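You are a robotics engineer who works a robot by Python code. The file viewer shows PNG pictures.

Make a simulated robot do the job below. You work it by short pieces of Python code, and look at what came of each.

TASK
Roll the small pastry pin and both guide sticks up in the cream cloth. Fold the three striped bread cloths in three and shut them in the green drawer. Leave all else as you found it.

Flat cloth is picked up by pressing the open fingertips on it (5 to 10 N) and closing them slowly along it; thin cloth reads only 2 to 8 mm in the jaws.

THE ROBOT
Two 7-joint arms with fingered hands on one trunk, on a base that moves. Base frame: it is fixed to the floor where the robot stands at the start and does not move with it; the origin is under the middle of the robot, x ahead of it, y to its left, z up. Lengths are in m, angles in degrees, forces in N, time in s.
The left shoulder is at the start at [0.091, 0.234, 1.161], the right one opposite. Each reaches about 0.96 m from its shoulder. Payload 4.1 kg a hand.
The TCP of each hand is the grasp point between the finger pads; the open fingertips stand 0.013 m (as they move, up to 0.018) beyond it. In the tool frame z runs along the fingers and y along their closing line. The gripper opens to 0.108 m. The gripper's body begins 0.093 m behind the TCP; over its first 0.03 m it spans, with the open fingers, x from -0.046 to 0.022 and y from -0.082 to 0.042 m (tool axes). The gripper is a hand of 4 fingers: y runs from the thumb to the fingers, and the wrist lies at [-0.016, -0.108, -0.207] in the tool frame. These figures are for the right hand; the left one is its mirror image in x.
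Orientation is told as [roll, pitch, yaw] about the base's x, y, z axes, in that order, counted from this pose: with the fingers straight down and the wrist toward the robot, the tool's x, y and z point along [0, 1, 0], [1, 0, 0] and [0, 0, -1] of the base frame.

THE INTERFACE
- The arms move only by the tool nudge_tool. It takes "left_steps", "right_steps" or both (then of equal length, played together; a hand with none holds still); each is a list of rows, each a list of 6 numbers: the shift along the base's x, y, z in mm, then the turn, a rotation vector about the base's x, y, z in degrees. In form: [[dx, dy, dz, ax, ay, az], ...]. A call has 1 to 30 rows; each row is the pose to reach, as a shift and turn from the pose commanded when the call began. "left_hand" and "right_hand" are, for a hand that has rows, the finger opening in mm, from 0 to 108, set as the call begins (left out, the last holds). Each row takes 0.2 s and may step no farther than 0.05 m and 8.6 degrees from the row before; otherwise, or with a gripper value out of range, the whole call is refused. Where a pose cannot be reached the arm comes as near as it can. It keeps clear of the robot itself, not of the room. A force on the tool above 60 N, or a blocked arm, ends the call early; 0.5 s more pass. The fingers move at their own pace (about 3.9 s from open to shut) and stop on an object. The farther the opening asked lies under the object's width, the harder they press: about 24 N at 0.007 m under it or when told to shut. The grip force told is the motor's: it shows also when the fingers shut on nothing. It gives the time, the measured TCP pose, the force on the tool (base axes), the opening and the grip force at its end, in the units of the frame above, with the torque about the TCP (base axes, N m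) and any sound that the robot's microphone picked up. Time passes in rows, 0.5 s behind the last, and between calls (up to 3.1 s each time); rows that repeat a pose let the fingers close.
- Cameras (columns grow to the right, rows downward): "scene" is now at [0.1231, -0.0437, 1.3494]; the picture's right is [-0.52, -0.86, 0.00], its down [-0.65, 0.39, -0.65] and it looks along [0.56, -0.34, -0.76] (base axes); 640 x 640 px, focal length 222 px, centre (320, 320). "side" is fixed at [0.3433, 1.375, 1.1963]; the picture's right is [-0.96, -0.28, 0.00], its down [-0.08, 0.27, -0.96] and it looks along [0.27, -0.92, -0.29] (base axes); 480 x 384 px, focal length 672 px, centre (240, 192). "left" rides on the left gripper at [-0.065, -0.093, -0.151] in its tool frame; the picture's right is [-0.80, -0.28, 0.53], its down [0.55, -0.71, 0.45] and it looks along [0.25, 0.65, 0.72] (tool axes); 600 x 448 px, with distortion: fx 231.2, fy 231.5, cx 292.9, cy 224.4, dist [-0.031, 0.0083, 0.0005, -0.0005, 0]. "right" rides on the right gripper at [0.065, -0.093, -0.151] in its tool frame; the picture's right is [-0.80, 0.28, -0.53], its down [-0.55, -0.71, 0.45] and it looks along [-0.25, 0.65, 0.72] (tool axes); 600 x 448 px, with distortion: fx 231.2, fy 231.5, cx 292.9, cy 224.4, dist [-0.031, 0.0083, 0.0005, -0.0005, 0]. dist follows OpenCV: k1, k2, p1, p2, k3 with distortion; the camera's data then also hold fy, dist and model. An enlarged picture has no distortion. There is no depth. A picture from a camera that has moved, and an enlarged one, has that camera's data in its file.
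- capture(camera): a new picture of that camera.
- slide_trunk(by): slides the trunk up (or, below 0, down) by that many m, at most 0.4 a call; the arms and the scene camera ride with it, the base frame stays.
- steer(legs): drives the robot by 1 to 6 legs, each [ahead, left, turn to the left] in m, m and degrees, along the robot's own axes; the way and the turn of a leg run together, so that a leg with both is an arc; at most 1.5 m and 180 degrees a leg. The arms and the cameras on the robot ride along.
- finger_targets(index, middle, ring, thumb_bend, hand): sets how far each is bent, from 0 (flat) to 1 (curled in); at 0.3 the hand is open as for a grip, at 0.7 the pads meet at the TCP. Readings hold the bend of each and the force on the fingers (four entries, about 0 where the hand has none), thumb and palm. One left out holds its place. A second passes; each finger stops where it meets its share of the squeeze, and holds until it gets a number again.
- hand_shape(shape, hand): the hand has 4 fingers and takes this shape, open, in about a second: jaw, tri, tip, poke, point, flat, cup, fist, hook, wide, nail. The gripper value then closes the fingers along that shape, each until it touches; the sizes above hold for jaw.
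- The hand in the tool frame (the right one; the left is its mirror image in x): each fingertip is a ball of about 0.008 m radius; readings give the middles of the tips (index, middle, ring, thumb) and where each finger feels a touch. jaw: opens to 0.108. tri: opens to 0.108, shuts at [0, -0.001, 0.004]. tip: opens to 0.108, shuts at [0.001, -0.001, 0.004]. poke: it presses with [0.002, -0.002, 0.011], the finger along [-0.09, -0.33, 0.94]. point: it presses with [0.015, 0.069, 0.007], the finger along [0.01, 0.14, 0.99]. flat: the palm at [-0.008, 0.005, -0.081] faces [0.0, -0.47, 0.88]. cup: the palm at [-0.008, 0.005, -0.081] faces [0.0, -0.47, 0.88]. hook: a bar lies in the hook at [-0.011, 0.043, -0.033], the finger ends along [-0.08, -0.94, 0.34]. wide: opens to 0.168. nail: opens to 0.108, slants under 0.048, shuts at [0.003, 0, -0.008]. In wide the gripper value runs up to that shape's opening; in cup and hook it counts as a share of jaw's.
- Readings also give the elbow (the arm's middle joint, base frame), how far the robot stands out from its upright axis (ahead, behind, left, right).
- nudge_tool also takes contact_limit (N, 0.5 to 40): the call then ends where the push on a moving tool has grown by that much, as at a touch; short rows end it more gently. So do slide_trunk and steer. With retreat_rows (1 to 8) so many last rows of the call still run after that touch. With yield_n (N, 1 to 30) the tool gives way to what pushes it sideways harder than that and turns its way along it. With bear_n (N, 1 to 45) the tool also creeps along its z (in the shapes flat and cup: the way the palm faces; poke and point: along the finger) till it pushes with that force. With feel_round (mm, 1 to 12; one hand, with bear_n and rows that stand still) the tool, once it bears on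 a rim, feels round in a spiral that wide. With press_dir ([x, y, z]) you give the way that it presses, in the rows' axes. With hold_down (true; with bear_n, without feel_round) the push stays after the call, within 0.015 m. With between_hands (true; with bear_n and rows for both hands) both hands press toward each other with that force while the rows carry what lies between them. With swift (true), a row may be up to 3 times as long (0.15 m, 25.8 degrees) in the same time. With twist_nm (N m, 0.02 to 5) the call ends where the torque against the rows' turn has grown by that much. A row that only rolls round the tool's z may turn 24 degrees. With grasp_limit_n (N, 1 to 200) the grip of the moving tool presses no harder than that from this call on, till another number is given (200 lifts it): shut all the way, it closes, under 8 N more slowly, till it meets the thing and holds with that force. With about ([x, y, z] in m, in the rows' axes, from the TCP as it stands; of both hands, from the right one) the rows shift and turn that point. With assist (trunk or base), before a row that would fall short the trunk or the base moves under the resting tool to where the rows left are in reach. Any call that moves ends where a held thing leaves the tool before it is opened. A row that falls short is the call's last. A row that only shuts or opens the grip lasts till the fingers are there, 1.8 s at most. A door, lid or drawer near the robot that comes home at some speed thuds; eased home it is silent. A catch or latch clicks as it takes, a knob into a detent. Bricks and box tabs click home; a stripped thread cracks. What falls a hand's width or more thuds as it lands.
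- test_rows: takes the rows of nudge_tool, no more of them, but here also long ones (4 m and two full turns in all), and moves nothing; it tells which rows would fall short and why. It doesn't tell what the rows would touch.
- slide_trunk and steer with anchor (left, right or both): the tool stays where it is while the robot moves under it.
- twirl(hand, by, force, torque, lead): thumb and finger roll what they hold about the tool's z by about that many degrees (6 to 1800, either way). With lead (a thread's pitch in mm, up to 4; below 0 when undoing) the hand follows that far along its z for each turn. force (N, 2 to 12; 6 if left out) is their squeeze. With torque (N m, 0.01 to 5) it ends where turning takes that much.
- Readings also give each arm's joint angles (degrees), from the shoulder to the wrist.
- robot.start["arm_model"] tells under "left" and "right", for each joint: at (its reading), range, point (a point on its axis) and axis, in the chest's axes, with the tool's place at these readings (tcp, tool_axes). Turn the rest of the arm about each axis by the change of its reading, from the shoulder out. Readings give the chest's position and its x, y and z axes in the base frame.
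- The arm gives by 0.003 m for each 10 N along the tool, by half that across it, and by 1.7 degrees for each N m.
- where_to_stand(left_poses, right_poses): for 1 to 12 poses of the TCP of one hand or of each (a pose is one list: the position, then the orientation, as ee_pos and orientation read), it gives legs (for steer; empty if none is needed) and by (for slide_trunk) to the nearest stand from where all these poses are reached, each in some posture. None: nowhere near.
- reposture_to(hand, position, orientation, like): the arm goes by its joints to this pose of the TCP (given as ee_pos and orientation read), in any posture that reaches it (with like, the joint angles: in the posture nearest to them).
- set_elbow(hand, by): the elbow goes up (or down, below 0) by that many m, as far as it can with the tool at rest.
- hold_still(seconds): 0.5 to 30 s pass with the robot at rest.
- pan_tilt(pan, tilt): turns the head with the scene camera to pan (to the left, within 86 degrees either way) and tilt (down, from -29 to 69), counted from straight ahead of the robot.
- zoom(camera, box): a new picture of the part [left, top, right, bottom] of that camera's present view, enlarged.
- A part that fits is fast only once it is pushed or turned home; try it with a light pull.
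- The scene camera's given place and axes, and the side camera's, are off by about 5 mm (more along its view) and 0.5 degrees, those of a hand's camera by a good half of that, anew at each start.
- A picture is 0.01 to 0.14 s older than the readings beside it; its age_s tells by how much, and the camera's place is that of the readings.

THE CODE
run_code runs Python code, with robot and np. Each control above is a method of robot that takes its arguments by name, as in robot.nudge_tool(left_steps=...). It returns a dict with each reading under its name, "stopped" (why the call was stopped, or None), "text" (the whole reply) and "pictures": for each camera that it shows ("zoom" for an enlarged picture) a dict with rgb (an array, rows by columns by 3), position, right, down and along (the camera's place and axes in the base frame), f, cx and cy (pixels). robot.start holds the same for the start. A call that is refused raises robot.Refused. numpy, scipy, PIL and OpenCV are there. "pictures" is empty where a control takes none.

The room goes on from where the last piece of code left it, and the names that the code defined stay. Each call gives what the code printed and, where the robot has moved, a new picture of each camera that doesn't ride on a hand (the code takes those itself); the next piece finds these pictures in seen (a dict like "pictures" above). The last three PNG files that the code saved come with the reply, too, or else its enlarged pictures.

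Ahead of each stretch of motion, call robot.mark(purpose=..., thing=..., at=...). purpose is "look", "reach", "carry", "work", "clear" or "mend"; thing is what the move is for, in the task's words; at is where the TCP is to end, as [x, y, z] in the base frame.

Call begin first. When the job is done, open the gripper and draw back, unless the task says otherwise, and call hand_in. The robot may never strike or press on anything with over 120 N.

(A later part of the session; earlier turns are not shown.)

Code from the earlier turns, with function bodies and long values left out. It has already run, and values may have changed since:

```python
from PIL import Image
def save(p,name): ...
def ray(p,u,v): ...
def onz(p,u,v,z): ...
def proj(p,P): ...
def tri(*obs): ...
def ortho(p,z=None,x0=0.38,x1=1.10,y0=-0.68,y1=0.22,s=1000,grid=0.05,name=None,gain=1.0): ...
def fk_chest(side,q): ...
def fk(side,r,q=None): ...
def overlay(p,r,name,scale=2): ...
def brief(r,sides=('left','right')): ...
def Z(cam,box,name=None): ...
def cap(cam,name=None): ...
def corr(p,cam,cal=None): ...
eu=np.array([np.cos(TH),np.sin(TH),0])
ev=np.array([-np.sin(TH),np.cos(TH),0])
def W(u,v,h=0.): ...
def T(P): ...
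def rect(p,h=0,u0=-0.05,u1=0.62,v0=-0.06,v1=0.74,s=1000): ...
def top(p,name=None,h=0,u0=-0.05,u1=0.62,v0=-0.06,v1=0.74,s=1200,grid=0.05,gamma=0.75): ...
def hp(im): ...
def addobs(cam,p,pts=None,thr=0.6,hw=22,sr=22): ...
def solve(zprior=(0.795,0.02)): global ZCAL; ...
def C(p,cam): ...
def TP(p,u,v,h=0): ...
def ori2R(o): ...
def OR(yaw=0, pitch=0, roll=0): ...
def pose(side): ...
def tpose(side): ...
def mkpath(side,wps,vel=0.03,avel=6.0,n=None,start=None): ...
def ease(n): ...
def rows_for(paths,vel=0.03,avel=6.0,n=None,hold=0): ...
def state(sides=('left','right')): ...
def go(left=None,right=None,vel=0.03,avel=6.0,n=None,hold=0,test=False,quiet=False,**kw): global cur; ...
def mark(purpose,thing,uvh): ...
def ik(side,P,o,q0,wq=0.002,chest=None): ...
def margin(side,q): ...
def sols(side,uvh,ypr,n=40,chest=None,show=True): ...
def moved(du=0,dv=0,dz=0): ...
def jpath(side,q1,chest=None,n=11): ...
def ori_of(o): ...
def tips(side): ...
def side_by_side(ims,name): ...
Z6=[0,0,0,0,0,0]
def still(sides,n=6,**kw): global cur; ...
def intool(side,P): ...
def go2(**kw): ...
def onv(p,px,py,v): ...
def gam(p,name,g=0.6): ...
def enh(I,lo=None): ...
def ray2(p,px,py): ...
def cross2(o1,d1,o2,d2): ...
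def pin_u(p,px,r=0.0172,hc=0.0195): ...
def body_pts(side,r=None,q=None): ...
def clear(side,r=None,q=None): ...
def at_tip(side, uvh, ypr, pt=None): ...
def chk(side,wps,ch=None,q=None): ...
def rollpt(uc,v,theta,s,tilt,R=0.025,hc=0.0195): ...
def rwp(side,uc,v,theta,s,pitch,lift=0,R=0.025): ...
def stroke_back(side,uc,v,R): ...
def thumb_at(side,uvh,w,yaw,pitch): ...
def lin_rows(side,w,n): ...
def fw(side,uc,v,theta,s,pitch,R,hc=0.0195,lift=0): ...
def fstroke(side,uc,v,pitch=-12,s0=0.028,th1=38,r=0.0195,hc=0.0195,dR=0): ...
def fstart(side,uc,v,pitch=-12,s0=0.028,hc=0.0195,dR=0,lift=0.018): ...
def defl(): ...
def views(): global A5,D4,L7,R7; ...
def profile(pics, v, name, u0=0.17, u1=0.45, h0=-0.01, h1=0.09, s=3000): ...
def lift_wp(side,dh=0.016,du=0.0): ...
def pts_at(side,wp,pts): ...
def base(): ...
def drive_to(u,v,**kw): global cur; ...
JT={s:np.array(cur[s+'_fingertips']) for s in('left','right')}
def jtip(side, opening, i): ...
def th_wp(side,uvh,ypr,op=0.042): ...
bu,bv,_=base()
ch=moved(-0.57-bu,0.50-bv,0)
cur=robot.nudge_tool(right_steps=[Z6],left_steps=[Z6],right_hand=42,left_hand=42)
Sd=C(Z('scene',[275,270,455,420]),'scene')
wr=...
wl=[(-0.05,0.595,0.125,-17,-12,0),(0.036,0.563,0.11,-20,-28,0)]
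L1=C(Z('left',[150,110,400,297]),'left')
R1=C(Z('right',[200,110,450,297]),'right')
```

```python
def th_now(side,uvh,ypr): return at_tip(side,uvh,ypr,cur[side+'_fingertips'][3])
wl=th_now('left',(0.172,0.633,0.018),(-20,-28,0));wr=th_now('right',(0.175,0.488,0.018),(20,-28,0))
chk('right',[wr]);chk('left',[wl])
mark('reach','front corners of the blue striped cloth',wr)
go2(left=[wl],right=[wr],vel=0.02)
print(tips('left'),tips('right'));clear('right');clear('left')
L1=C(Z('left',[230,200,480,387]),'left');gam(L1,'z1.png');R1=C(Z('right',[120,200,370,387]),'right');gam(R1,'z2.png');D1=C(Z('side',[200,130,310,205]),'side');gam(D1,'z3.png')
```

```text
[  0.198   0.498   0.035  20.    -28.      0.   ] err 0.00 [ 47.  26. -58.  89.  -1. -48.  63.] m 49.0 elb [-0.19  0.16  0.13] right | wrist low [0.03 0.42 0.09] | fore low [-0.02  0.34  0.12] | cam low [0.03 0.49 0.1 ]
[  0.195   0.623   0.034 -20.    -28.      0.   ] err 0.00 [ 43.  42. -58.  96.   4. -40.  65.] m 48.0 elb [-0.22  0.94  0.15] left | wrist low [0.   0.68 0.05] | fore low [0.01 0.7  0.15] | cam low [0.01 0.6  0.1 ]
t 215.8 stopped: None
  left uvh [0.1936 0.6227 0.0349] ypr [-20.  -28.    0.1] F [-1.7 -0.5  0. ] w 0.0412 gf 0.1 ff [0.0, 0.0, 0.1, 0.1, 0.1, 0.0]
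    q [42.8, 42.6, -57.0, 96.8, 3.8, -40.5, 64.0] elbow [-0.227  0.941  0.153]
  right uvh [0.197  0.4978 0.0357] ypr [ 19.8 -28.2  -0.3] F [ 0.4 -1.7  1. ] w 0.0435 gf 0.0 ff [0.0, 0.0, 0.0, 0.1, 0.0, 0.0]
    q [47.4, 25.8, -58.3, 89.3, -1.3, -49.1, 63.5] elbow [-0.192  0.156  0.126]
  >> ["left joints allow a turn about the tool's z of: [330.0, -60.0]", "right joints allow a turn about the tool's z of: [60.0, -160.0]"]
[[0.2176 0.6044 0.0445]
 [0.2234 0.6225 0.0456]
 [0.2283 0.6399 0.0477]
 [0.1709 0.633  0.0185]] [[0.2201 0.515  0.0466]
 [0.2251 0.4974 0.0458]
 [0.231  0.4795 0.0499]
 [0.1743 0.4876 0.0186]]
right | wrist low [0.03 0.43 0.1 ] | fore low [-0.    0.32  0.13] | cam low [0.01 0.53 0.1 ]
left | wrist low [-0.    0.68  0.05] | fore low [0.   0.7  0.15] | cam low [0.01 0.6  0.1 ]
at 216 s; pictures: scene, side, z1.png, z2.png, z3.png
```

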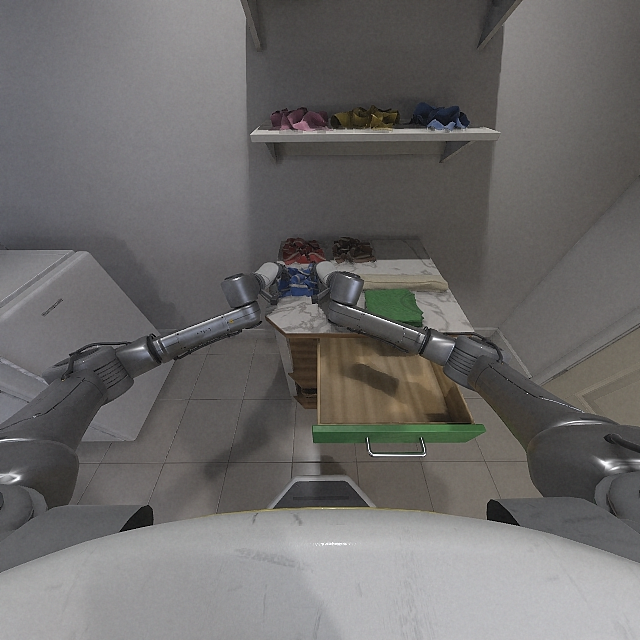

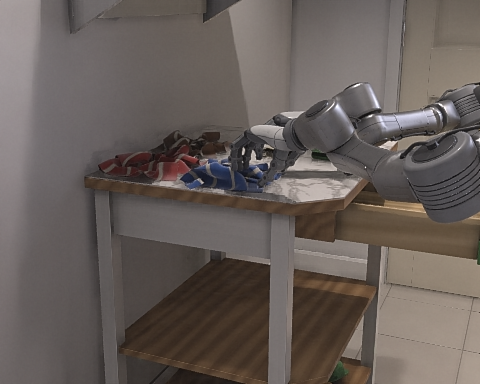

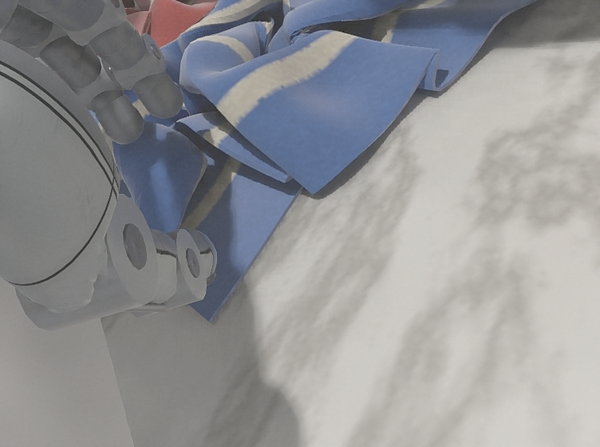

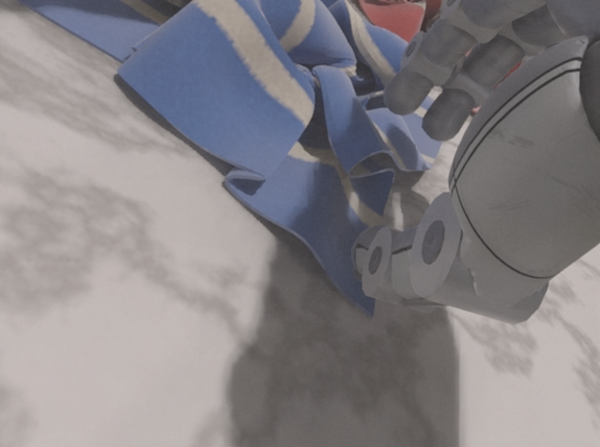

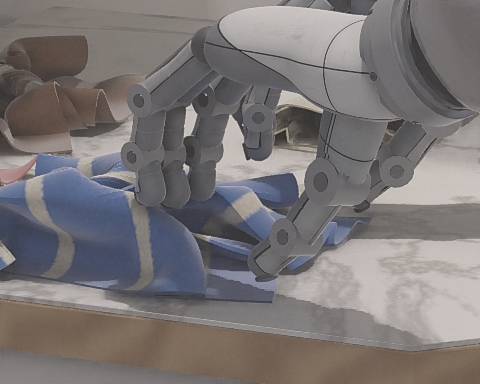

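```python
print(TP(L1,212,323,0.002),TP(R1,373,317,0.003))
# thumb centre touches one layer at about h=0.0115; go 1.5 mm deeper
wl=[th_now('left',(0.173,0.633,0.0095),(-20,-28,0))];wr=[th_now('right',(0.176,0.488,0.0095),(20,-28,0))]
mark('work','tease out the corners of the blue striped cloth',(0.125,0.455,0.026))
go2(left=wl,right=wr,vel=0.005)
print(tips('left')[3],tips('right')[3])
```

```text
[0.1619 0.6399 0.002 ] [0.1735 0.4761 0.003 ]
t 217.1 stopped: None
  left uvh [0.1958 0.6226 0.0269] ypr [-20.  -28.    0.1] F [-2.  -0.6  1.6] w 0.0412 gf 0.2 ff [0.0, 0.0, 0.0, 0.1, 0.0, 0.0]
    q [42.4, 41.8, -56.9, 95.3, 3.2, -39.4, 63.9] elbow [-0.227  0.937  0.148]
  right uvh [0.1981 0.4984 0.0281] ypr [ 20.  -27.8   0.4] F [-2.3 -1.5  2. ] w 0.0433 gf 0.1 ff [0.0, 0.0, 0.0, 0.0, 0.1, 0.0]
    q [47.1, 25.6, -58.3, 88.1, -0.7, -47.5, 63.3] elbow [-0.194  0.157  0.124]
  >> ["left joints allow a turn about the tool's z of: [330.0, -60.0]", "right joints allow a turn about the tool's z of: [70.0, -150.0]"]
[0.1732 0.6329 0.0105] [0.1764 0.4879 0.0113]
at 217 s; pictures: scene, side
```

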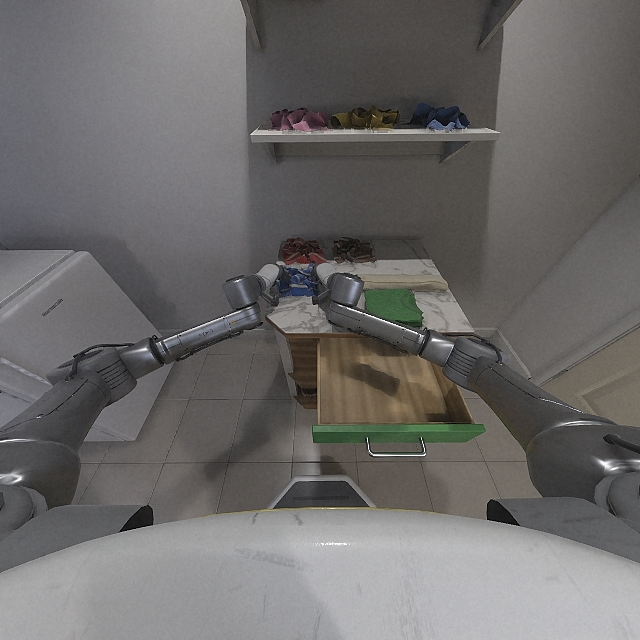

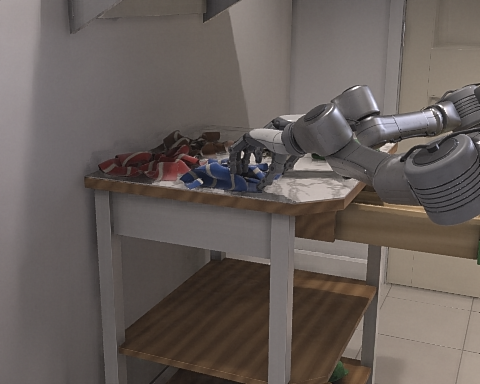

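```python
L1=C(Z('left',[280,260,420,365]),'left');gam(L1,'z1.png');R1=C(Z('right',[200,260,340,365]),'right');gam(R1,'z2.png');D1=C(Z('side',[240,155,300,203]),'side');gam(D1,'z3.png')
```

```text
at 217 s; pictures: z1.png, z2.png, z3.png
```

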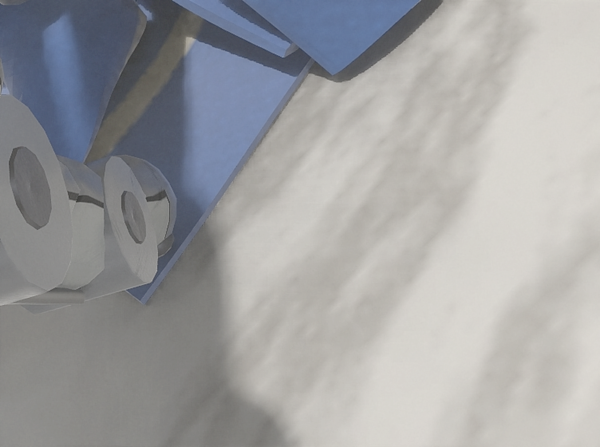

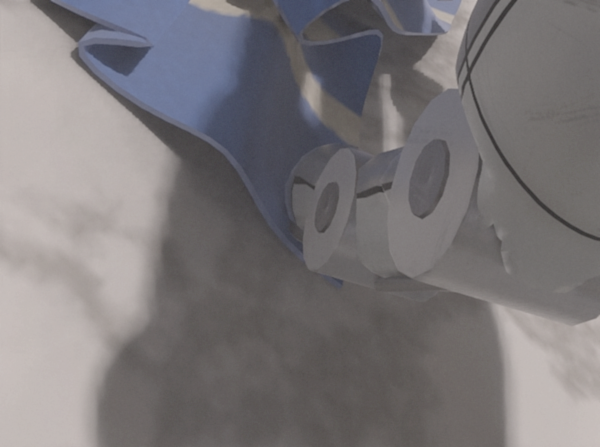

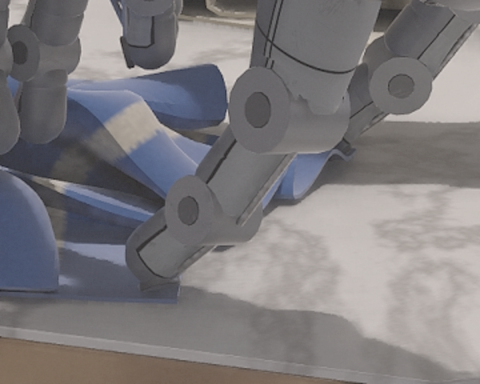

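```python
def slide_rows(d,n,lead=2):
    e=ease(n);D=(d[0]*eu+d[1]*ev)*1000
    return [Z6]*lead+[np.r_[D*t,0,0,0].round(2).tolist() for t in e]
cur=robot.nudge_tool(left_steps=slide_rows((-0.07,0.008),8),right_steps=slide_rows((-0.07,-0.045),8),bear_n=4,press_dir=[0,0,-1]);state()
print(tips('left')[3],tips('right')[3])
L1=C(Z('left',[230,170,480,357]),'left');gam(L1,'z1.png');R1=C(Z('right',[120,170,370,357]),'right');gam(R1,'z2.png');D1=C(Z('side',[190,130,320,215]),'side');gam(D1,'z3.png')
```

```text
t 219.5 stopped: None
  left uvh [0.126  0.63   0.0271] ypr [-20.  -28.1   0.1] F [ 1.1 -1.3  4.5] w 0.0428 gf 0.0 ff [0.0, 0.0, 0.0, 0.1, 1.1, 0.0]
    q [34.8, 45.6, -55.1, 108.5, -1.6, -45.7, 65.1] elbow [-0.269  0.968  0.133]
  right uvh [0.129  0.4545 0.0282] ypr [ 20.  -27.9   0.5] F [2.5 1.  5.6] w 0.0433 gf 0.0 ff [0.0, 0.1, 0.1, 0.0, 0.5, 0.0]
    q [38.7, 33.0, -56.8, 104.3, -3.6, -53.0, 63.1] elbow [-0.239  0.099  0.104]
[0.1032 0.641  0.0105] [0.1074 0.444  0.0113]
at 220 s; pictures: scene, side, z1.png, z2.png, z3.png
```

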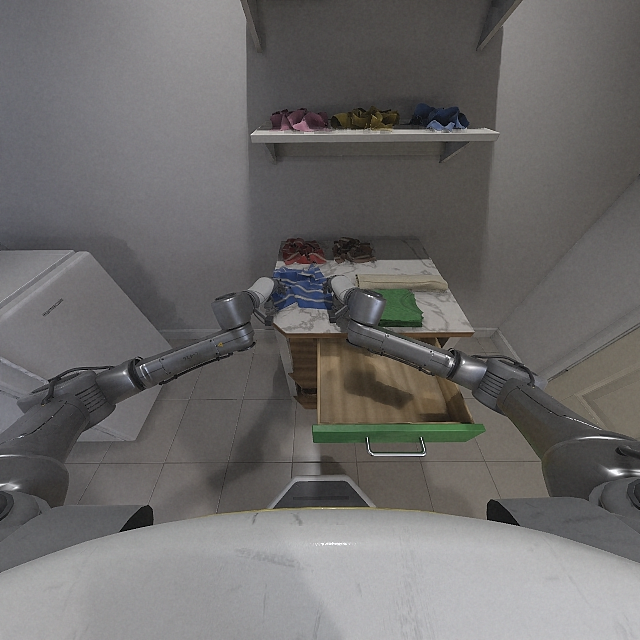

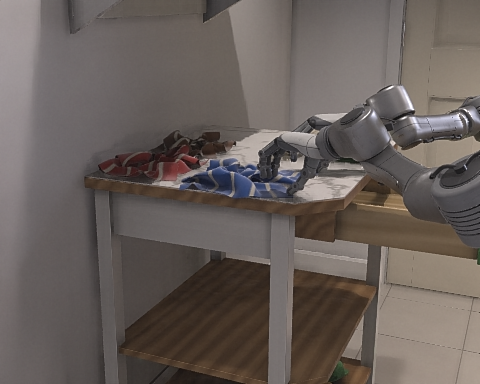

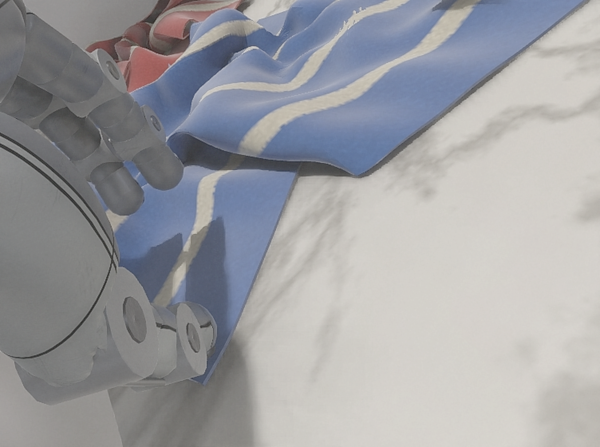

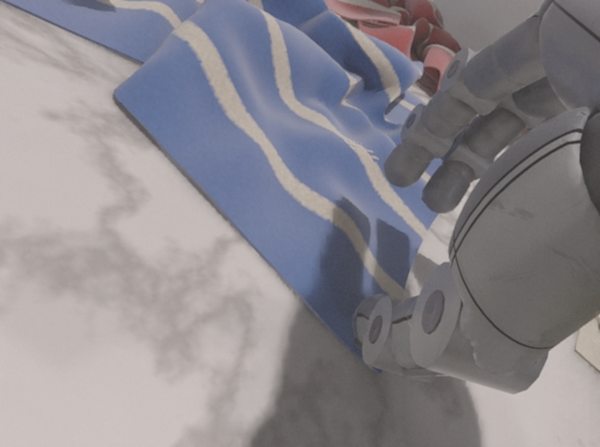

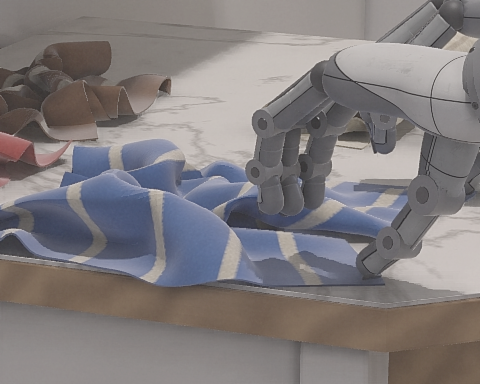

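```python
S1=C(Z('scene',[260,240,350,330]),'scene');gam(S1,'z1.png')
L1=C(cap('left'),'left');R1=C(cap('right'),'right')
a=top(L1,None,h=0.003,u0=0.05,u1=0.40,v0=0.38,v1=0.72,s=2000,grid=0.02);b=top(R1,None,h=0.003,u0=0.05,u1=0.40,v0=0.38,v1=0.72,s=2000,grid=0.02)
I=Image.new('RGB',(a.size[0]*2,a.size[1]));I.paste(a,(0,0));I.paste(b,(a.size[0],0));I.save('z2.png')
top(S1,'z3.png',h=0.003,u0=0.05,u1=0.40,v0=0.38,v1=0.72,s=2000,grid=0.02)
```

```text
at 220 s; pictures: z1.png, z2.png, z3.png
```

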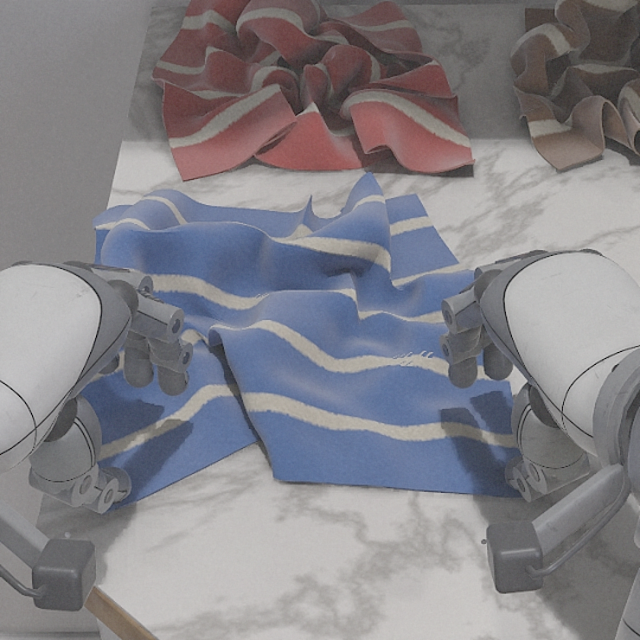

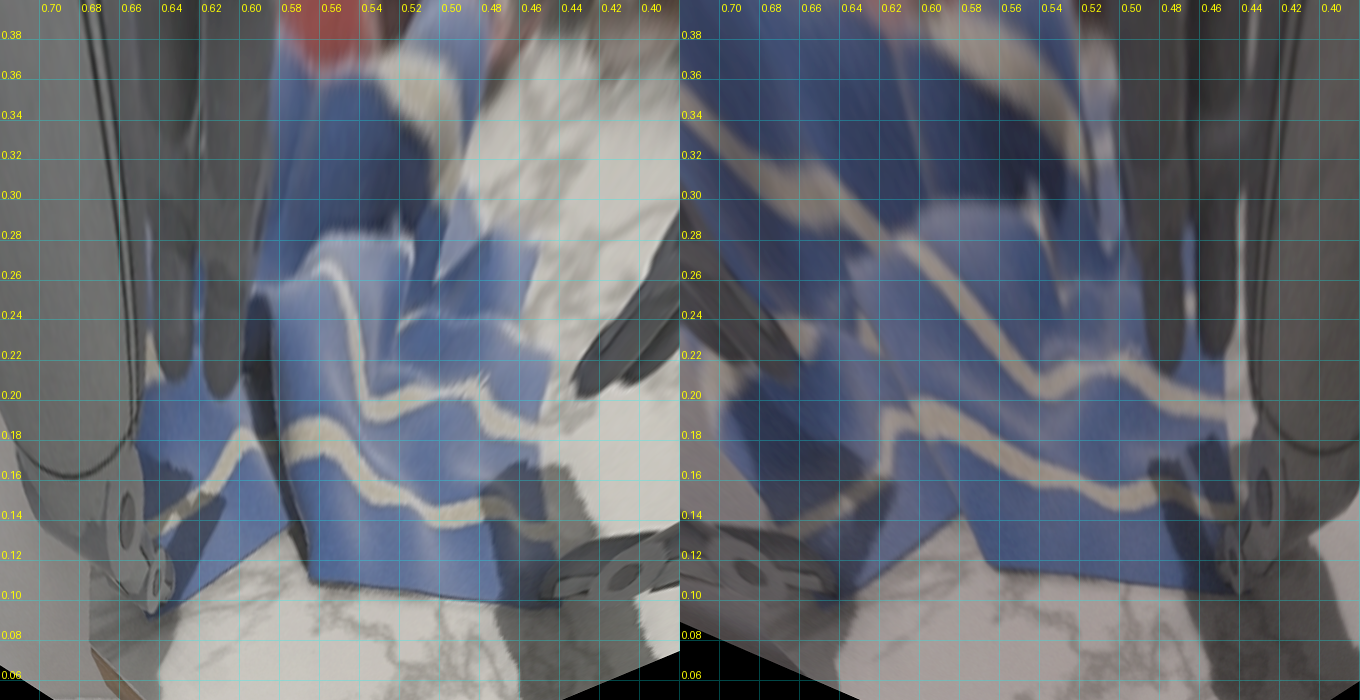

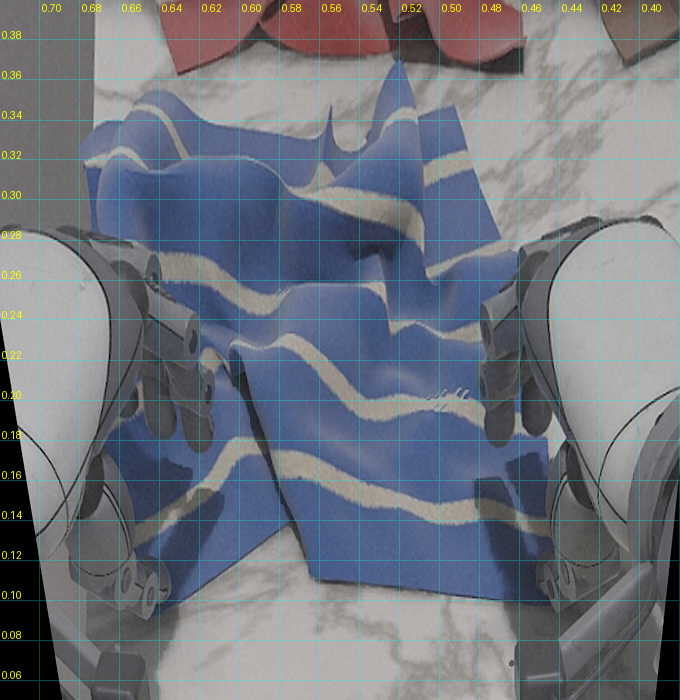

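```python
mark('reach','pinch the front corners of the blue striped cloth',(0.135,0.46,0.014))
wl=[th_now('left',(0.104,0.640,0.014),(-20,-15,0)),th_now('left',(0.105,0.639,0.0125),(-20,-1.5,0))]
wr=[th_now('right',(0.109,0.447,0.015),(24,-15,0)),th_now('right',(0.110,0.449,0.013),(28,-1.5,0))]
go2(left=wl,right=wr,vel=0.02,avel=6)
print(tips('left'),tips('right'))
still(['left','right'],n=4,bear_n=8)
still(['left','right'],n=8,bear_n=8,left_hand=0,right_hand=0,grasp_limit_n=20)
L1=C(Z('left',[230,150,450,315]),'left');gam(L1,'z1.png');R1=C(Z('right',[150,150,370,315]),'right');gam(R1,'z2.png');D1=C(Z('side',[190,130,320,215]),'side');gam(D1,'z3.png')
```

```text
t 221.9 stopped: None
  left uvh [0.132  0.6266 0.0146] ypr [-20.   -1.6  -0.2] F [-0.3 -0.3  2.2] w 0.0403 gf 0.0 ff [0.1, 0.0, 0.0, 0.0, 0.0, 0.1]
    q [54.4, 47.0, -64.7, 104.3, 38.0, -60.7, 54.5] elbow [-0.189  0.946  0.221]
  right uvh [0.1347 0.4644 0.0155] ypr [28.1 -1.6 -0.1] F [ 0.6 -1.3  0. ] w 0.0315 gf 1.2 ff [0.0, 0.0, 0.0, 0.0, 0.0, 0.0]
    q [57.2, 34.5, -63.6, 97.9, 38.3, -63.0, 47.4] elbow [-0.162  0.12   0.198]
  >> ["left joints allow a turn about the tool's z of: [140.0, -70.0]", "right joints allow a turn about the tool's z of: [70.0, -110.0]"]
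[[0.1572 0.6079 0.0105]
 [0.1635 0.6258 0.0117]
 [0.1694 0.6428 0.014 ]
 [0.1059 0.638  0.0114]] [[0.1505 0.4829 0.0123]
 [0.1599 0.466  0.0126]
 [0.1651 0.4481 0.0162]
 [0.1156 0.4528 0.0129]]
t 223.3 stopped: None
  left uvh [0.1325 0.626  0.0136] ypr [-20.1  -1.5  -0.1] F [ 1.  -0.6  7.9] w 0.0426 gf 0.0 ff [0.0, 0.0, 0.0, 0.1, 2.7, 0.0]
    q [54.5, 46.7, -64.8, 103.8, 38.2, -60.6, 54.2] elbow [-0.189  0.945  0.219]
  right uvh [0.1351 0.4647 0.0151] ypr [28.2 -1.4 -0.2] F [ 0.1 -1.9  7.6] w 0.0296 gf 0.4 ff [0.0, 0.0, 0.2, 0.0, 0.0, 0.0]
    q [57.3, 34.2, -63.6, 97.3, 38.6, -63.0, 47.1] elbow [-0.161  0.121  0.198]
t 227.2 stopped: None
  left uvh [0.1319 0.6266 0.0144] ypr [-20.1  -1.7  -0.2] F [-0.3 -0.6  7.6] w 0.0 gf 20.0 ff [0.0, 0.1, 0.0, 0.1, 2.0, 0.0]
    q [54.4, 46.9, -64.7, 104.0, 38.0, -60.5, 54.3] elbow [-0.189  0.946  0.219]
  right uvh [0.1352 0.4648 0.0139] ypr [28.1 -2.  -0.1] F [-0.2  0.8  8. ] w 0.0036 gf 20.2 ff [0.0, 0.0, 0.0, 0.1, 0.0, 0.0]
    q [56.9, 34.2, -63.5, 97.4, 37.8, -62.5, 47.3] elbow [-0.162  0.121  0.196]
at 227 s; pictures: scene, side, z1.png, z2.png, z3.png
```

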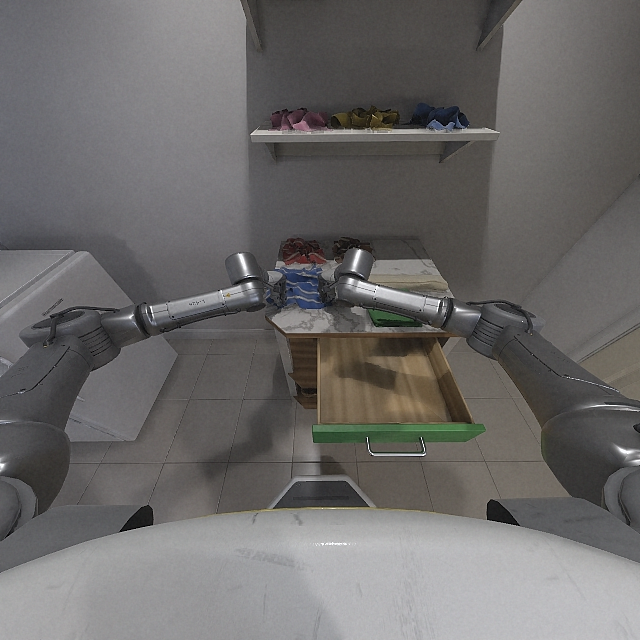

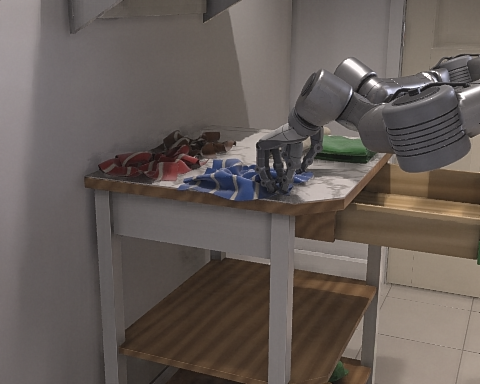

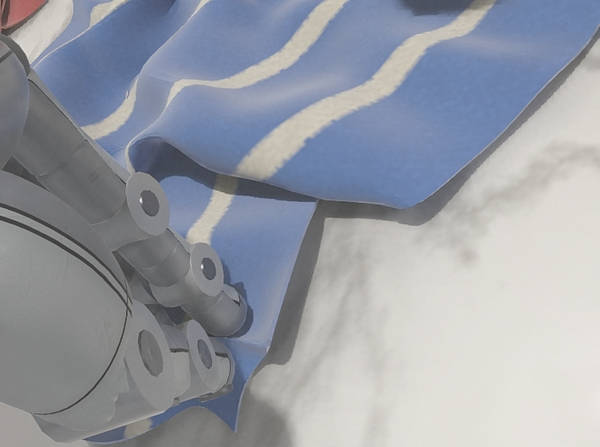

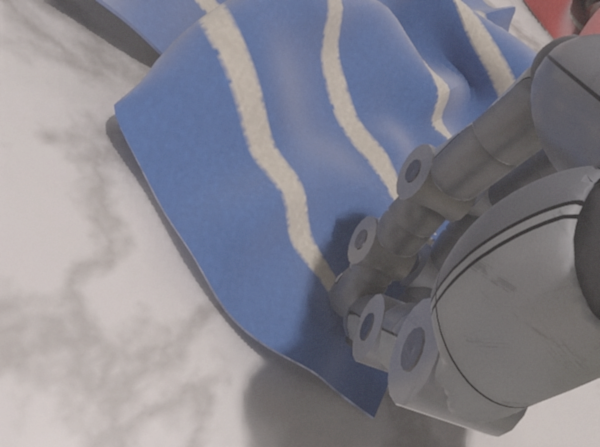

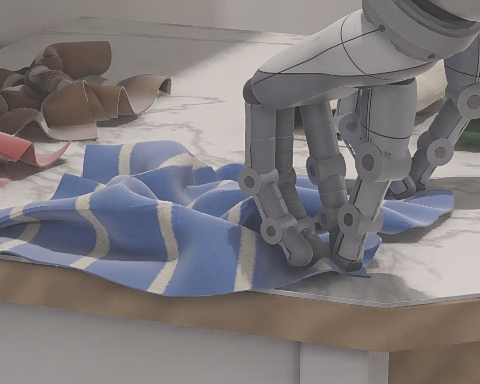

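```python
print(tips('left'),tips('right'),cur['left_touch'],cur['right_touch'])
mark('work','lift the blue striped cloth to spread it',(0.135,0.45,0.045))
go2(left=[lift_wp('left',0.03)],right=[lift_wp('right',0.03)],vel=0.01)
L1=C(Z('left',[230,150,450,315]),'left');gam(L1,'z1.png');R1=C(Z('right',[150,150,370,315]),'right');gam(R1,'z2.png');D1=C(Z('side',[190,130,320,215]),'side');gam(D1,'z3.png')
```

```text
Traceback (most recent call last):
  File "code112", line 1, in <module>
    print(tips('left'),tips('right'),cur['left_touch'],cur['right_touch'])
                                                       ~~~^^^^^^^^^^^^^^^
KeyError: 'right_touch'
at 227 s; pictures: none, as the robot has not moved
```

```python
print(tips('left'),tips('right'),cur.get('left_touch'),cur.get('right_touch'))
mark('work','lift the blue striped cloth to spread it',(0.135,0.45,0.045))
go2(left=[lift_wp('left',0.03)],right=[lift_wp('right',0.03)],vel=0.01)
L1=C(Z('left',[230,150,450,315]),'left');gam(L1,'z1.png');R1=C(Z('right',[150,150,370,315]),'right');gam(R1,'z2.png');D1=C(Z('side',[190,130,320,215]),'side');gam(D1,'z3.png')
```

```text
[[0.1297 0.6144 0.0106]
 [0.1375 0.6374 0.0104]
 [0.1419 0.6527 0.0141]
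 [0.121  0.6307 0.0101]] [[0.1372 0.4762 0.0118]
 [0.1452 0.459  0.0115]
 [0.1517 0.4419 0.0141]
 [0.1337 0.468  0.0148]] [None, None, None, [-0.0041, -0.0159, 0.0145]] None
t 229.4 stopped: None
  left uvh [0.132  0.6265 0.0399] ypr [-20.   -1.7  -0.2] F [-0.5 -1.2  0.9] w 0.0 gf 20.1 ff [0.0, 0.1, 0.1, 0.0, 0.1, 0.0]
    q [56.1, 48.1, -63.4, 106.2, 40.3, -62.8, 54.3] elbow [-0.186  0.949  0.233]
  right uvh [0.1338 0.4642 0.0406] ypr [28.2 -1.6 -0.1] F [ 2.  -1.6  0.2] w 0.0 gf 19.9 ff [0.0, 0.0, 0.1, 0.0, 0.0, 0.1]
    q [58.7, 35.4, -62.2, 99.9, 40.2, -65.4, 47.4] elbow [-0.157  0.116  0.209]
  >> ["left joints allow a turn about the tool's z of: [190.0, -130.0]", "right joints allow a turn about the tool's z of: [70.0, -110.0]"]
at 230 s; pictures: scene, side, z1.png, z2.png, z3.png
```

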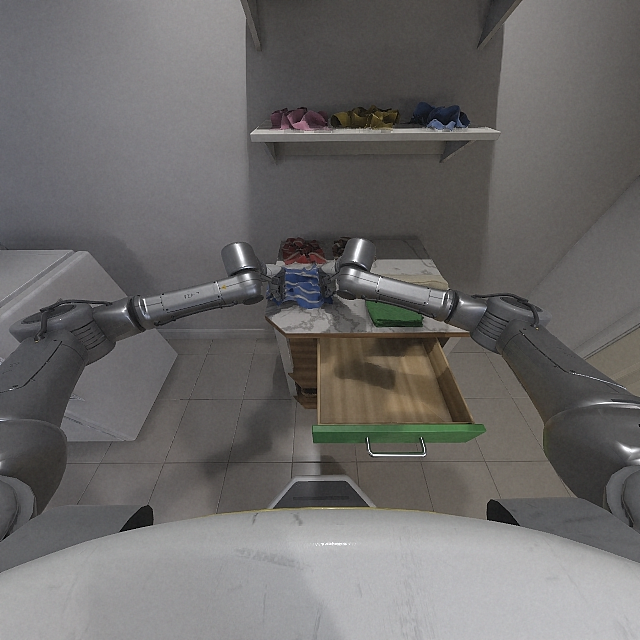

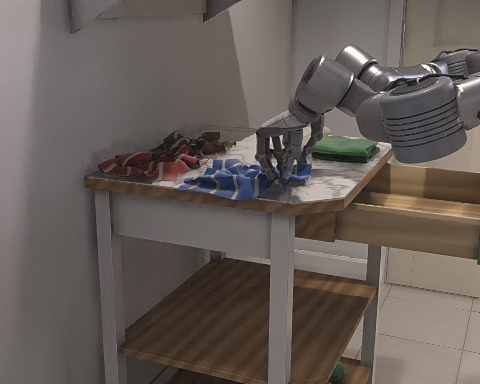

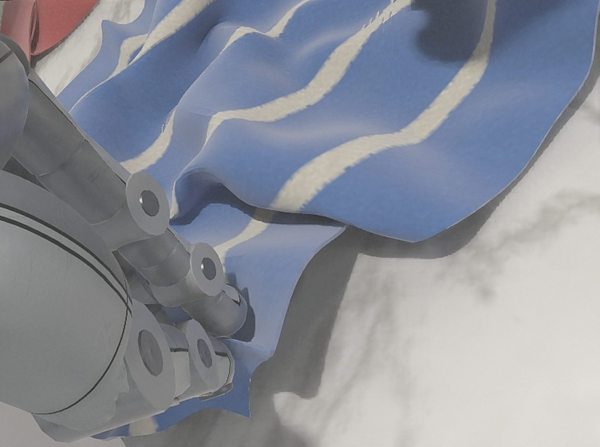

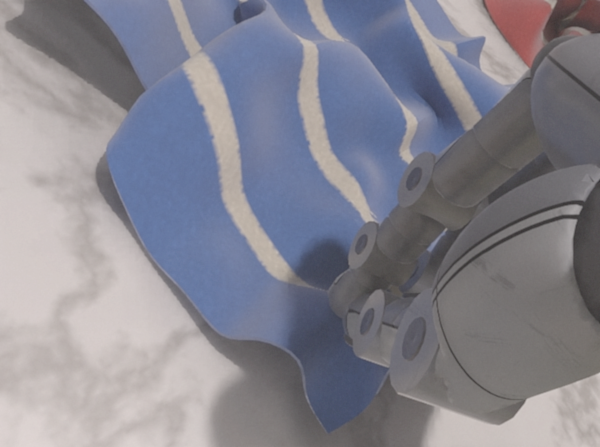

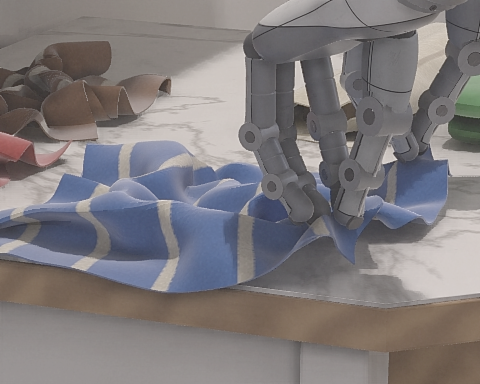

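```python
wl=[(0.18,0.624,0.14,-26,-1,0),(0.27,0.622,0.255,-30,0,0)];wr=[(0.18,0.435,0.14,27,-1,0),(0.27,0.418,0.255,25,0,0)]
chk('left',wl);chk('right',wr)
mark('work','lift the blue striped cloth to spread it',wr[-1])
go2(left=wl,right=wr,vel=0.025)
S1=C(Z('scene',[250,170,400,320]),'scene');gam(S1,'z1.png');D1=C(Z('side',[120,20,345,200]),'side');gam(D1,'z3.png');L1=C(cap('left'),'left');gam(L1,'z2.png')
```

```text
[  0.18    0.624   0.14  -26.     -1.      0.   ] err 0.00 [ 67.  48. -59.  98.  58. -65.  39.] m 46.0 elb [-0.15  0.93  0.29] left | wrist low [0.02 0.65 0.26] | fore low [0.03 0.65 0.27] | cam low [0.04 0.6  0.27]
[  0.27    0.622   0.255 -30.      0.      0.   ] err 0.01 [ 83.  38. -55.  68.  73. -69.  15.] m 46.0 elb [-0.11  0.85  0.37] left | wrist low [0.13 0.61 0.4 ] | fore low [0.05 0.69 0.38] | cam low [0.13 0.6  0.39]
[ 0.18   0.435  0.14  27.    -1.     0.   ] err 0.00 [ 68.  38. -57.  94.  53. -69.  40.] m 46.0 elb [-0.13  0.12  0.27] right | wrist low [0.05 0.38 0.28] | fore low [0.   0.25 0.26] | cam low [0.04 0.46 0.27]
[ 0.27   0.418  0.255 25.     0.     0.   ] err 0.00 [ 83.  32. -53.  66.  66. -72.  23.] m 43.0 elb [-0.1   0.19  0.36] right | wrist low [0.15 0.39 0.4 ] | fore low [0.01 0.24 0.34] | cam low [0.13 0.45 0.39]
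t 232.5 stopped: None
  left uvh [0.2703 0.6219 0.2548] ypr [-30.    0.1   0.1] F [-1.2 -1.3 -1.4] w 0.0 gf 20.6 ff [0.0, 0.1, 0.1, 0.1, 0.0, 0.0]
    q [83.7, 39.8, -57.3, 69.4, 75.3, -68.2, 16.6] elbow [-0.112  0.852  0.378]
  right uvh [0.271  0.4177 0.2547] ypr [25.1  0.2 -0.2] F [-1.5 -1.5 -1.9] w 0.0 gf 19.9 ff [0.0, 0.0, 0.0, 0.1, 0.0, 0.0]
    q [83.7, 32.5, -54.1, 67.4, 66.4, -71.8, 24.4] elbow [-0.104  0.182  0.364]
  >> ["left joints allow a turn about the tool's z of: [30.0, -90.0]", "right joints allow a turn about the tool's z of: [80.0, -40.0]"]
at 233 s; pictures: scene, side, z1.png, z3.png, z2.png
```

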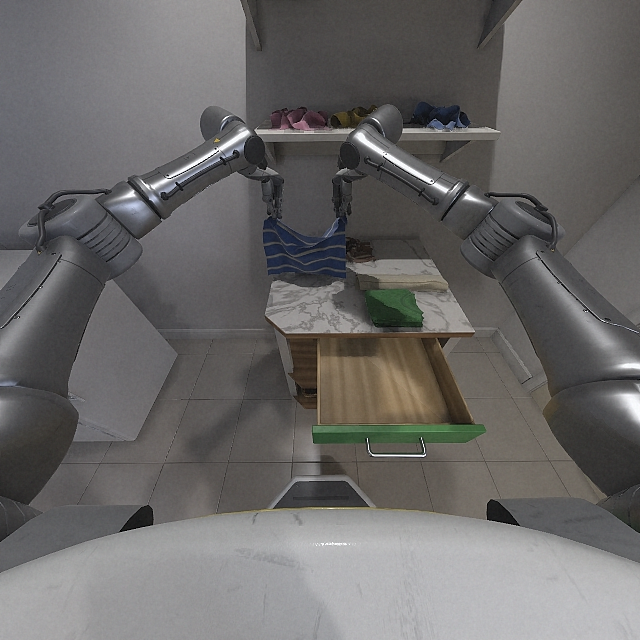

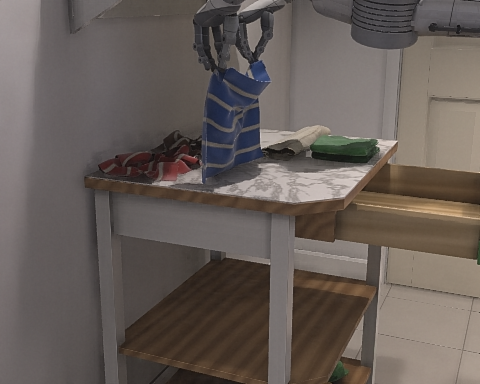

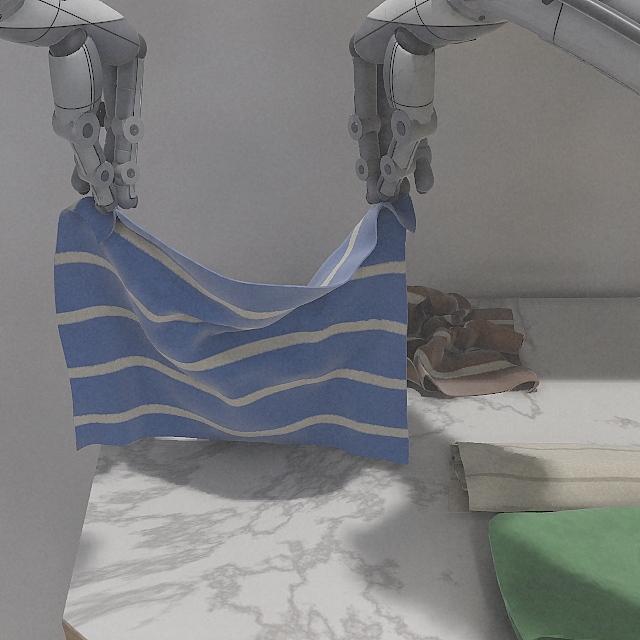

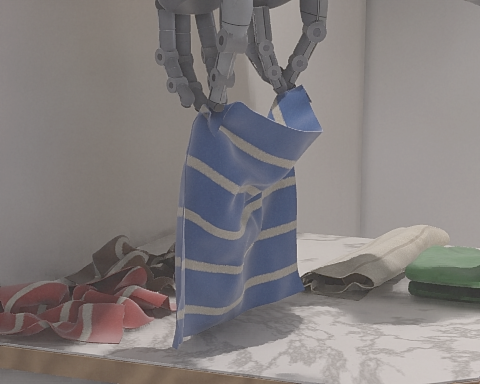

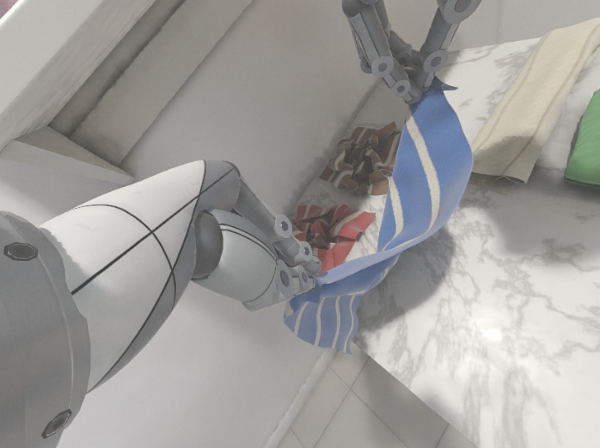

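```python
for nm,a,b in[('BL',(77,450),(175,349)),('BR',(408,463),(304,290)),('TR',(414,231),(311,101)),('mid top',(290,288),(321,131))]:
    X,e=tri((S1,*a),(D1,*b));print(nm,T(X).round(4),e)
def onu(p,px,py,u):
    o,d=ray(p,px,py);t=(u-T(o)[0])/(d@eu);return T(o+d*t).round(4)
print([onu(S1,407,y,0.27)[1:].tolist() for y in(200,268,328,385,433,463)])
print([onu(S1,*p,0.29)[1:].tolist() for p in[(62,215),(55,260),(58,319),(69,373),(74,421),(77,450)]])
print(tips('left'),tips('right'))
```

```text
BL [0.2765 0.6898 0.023 ] [0.0051, 0.0051]
BR [0.2549 0.3892 0.0189] [0.0042, 0.0042]
TR [0.2447 0.4039 0.2352] [0.0032, 0.0032]
mid top [0.2009 0.4943 0.2153] [0.0027, 0.0027]
[[0.4072, 0.2429], [0.4029, 0.1907], [0.3986, 0.1394], [0.3942, 0.0855], [0.3901, 0.0355], [0.3873, 0.0018]]
[[0.6663, 0.2257], [0.6786, 0.1903], [0.686, 0.1397], [0.6864, 0.0885], [0.6911, 0.0387], [0.6942, 0.0064]]
[[0.2649 0.6105 0.2509]
 [0.2779 0.6307 0.2498]
 [0.2846 0.6459 0.2546]
 [0.2641 0.6242 0.2518]] [[0.2744 0.4279 0.2493]
 [0.2789 0.4107 0.2517]
 [0.283  0.392  0.2543]
 [0.2704 0.4207 0.2551]]
at 233 s; pictures: none, as the robot has not moved
```

```python
VLp,VRp=0.629,0.390
prof=[(0.28,0.25),(0.258,0.228),(0.16,0.13),(0.085,0.05),(0.052,0.02)]
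wl=[(u,VLp,h,-26,-1,0) for u,h in prof];wr=[(u,VRp if i else 0.396,h,20,-1,0) for i,(u,h) in enumerate(prof)]
chk('right',wr[2:]);chk('left',wl[2:])
mark('work','lay the blue striped cloth flat',wr[-1])
go2(left=wl,right=wr,vel=0.016)
S1=C(Z('scene',[250,240,370,360]),'scene');gam(S1,'z1.png');D1=C(Z('side',[170,120,350,230]),'side');gam(D1,'z3.png');L1=C(cap('left'),'left');gam(L1,'z2.png')
```

```text
[ 0.16  0.39  0.13 20.   -1.    0.  ] err 0.00 [ 62.  42. -54. 101.  48. -73.  47.] m 42.0 elb [-0.15  0.08  0.25] right | wrist low [0.03 0.35 0.27] | fore low [-0.02  0.21  0.24] | cam low [0.04 0.39 0.26]
[ 0.085  0.39   0.05  20.    -1.     0.   ] err 0.00 [ 51.  44. -57. 114.  36. -73.  54.] m 30.0 elb [-0.2   0.05  0.2 ] right | wrist low [-0.01  0.33  0.21] | fore low [-0.01  0.21  0.21] | cam low [-0.    0.41  0.18]
[ 0.052  0.39   0.02  20.    -1.     0.   ] err 0.00 [ 46.  44. -58. 118.  31. -74.  57.] m 26.0 elb [-0.22  0.05  0.17] right | wrist low [-0.01  0.31  0.2 ] | fore low [-0.01  0.27  0.19]
[  0.16    0.629   0.13  -26.     -1.      0.   ] err 0.00 [ 64.  49. -57. 102.  55. -67.  41.] m 42.0 elb [-0.16  0.94  0.28] left | wrist low [-0.    0.65  0.25] | fore low [0.01 0.66 0.26] | cam low [0.04 0.64 0.26]
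[  0.085   0.629   0.05  -26.     -1.      0.   ] err 0.00 [ 52.  50. -59. 115.  42. -66.  49.] m 29.0 elb [-0.2   0.97  0.22] left | wrist low [-0.01  0.69  0.2 ] | fore low [-0.02  0.69  0.23] | cam low [-0.    0.62  0.18]
[ 5.20e-02  6.29e-01  2.00e-02 -2.60e+01 -1.00e+00  0.00e+00] err 0.00 [ 47.  51. -60. 119.  36. -66.  52.] m 25.0 elb [-0.22  0.98  0.2 ] left | wrist low [-0.    0.7   0.19]
t 238.6 stopped: None
  left uvh [0.0519 0.6293 0.0202] ypr [-26.1  -0.9  -0. ] F [-0.3 -1.4 -0.3] w 0.0 gf 19.7 ff [0.0, 0.1, 0.0, 0.0, 0.0, 0.1]
    q [50.0, 53.4, -65.0, 119.4, 36.1, -63.0, 55.5] elbow [-0.221  0.985  0.223]
  right uvh [0.0512 0.3904 0.0206] ypr [19.9 -1.1  0.4] F [ 0.7 -0.7  1.9] w 0.0 gf 20.5 ff [0.0, 0.0, 0.0, 0.0, 0.0, 0.0]
    q [48.3, 46.3, -61.9, 118.5, 31.4, -71.7, 60.2] elbow [-0.216  0.039  0.19 ]
  >> ["left joints allow a turn about the tool's z of: [220.0, -110.0]", "right joints allow a turn about the tool's z of: [110.0, -220.0]"]
at 239 s; pictures: scene, side, z1.png, z3.png, z2.png
```

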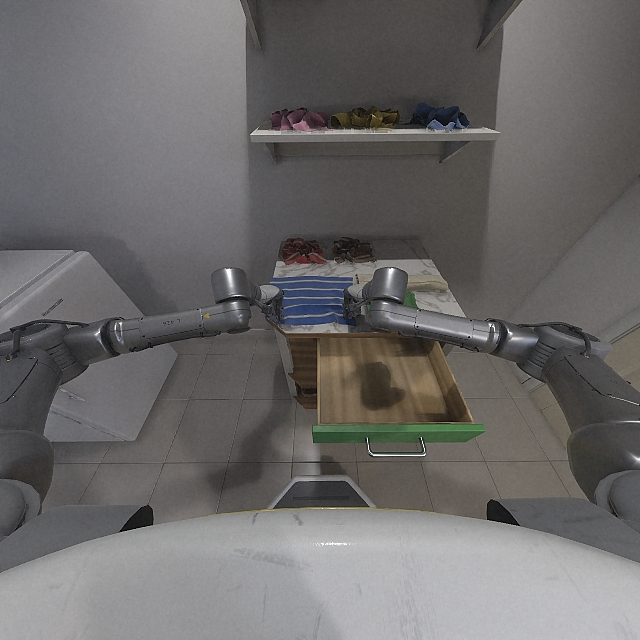

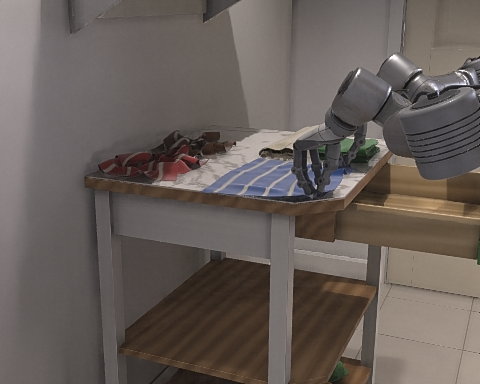

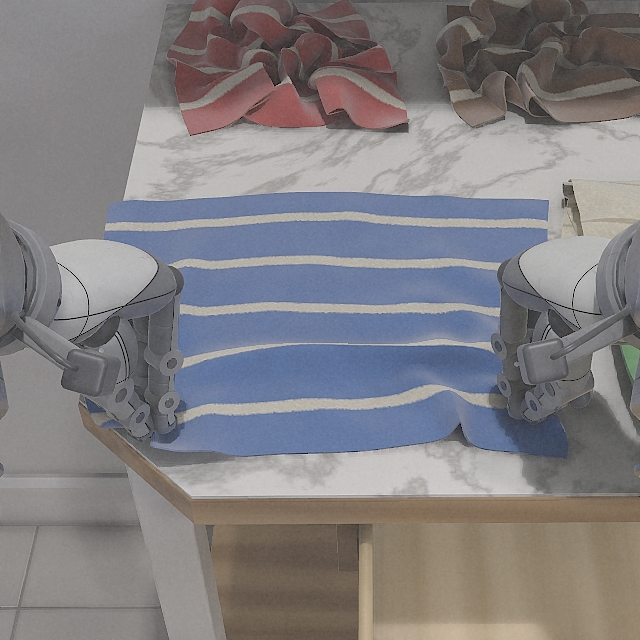

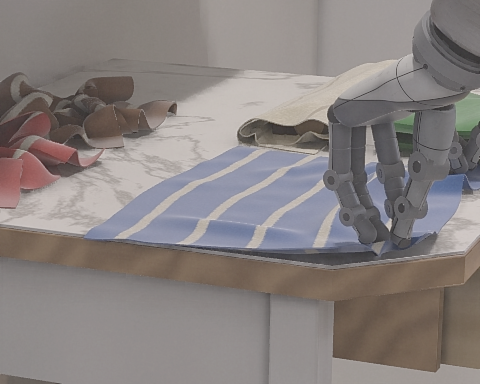

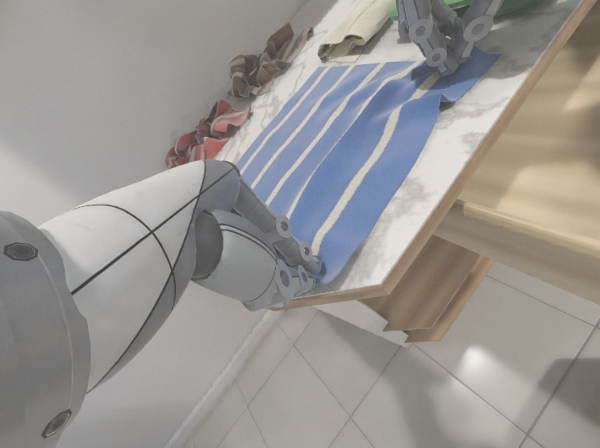

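```python
a=top(S1,None,h=0.003,u0=-0.02,u1=0.33,v0=0.32,v1=0.72,s=1800,grid=0.02);b=top(L1,None,h=0.003,u0=-0.02,u1=0.33,v0=0.32,v1=0.72,s=1800,grid=0.02)
I=Image.new('RGB',(a.size[0]*2,a.size[1]));I.paste(a,(0,0));I.paste(b,(a.size[0],0));I.save('z2.png')
print(TP(S1,107,202,0.003),TP(S1,548,200,0.003),TP(S1,568,456,0.003))
```

```text
[0.2792 0.6857 0.003 ] [0.2748 0.3574 0.003 ] [0.0259 0.3738 0.003 ]
at 239 s; pictures: z2.png
```

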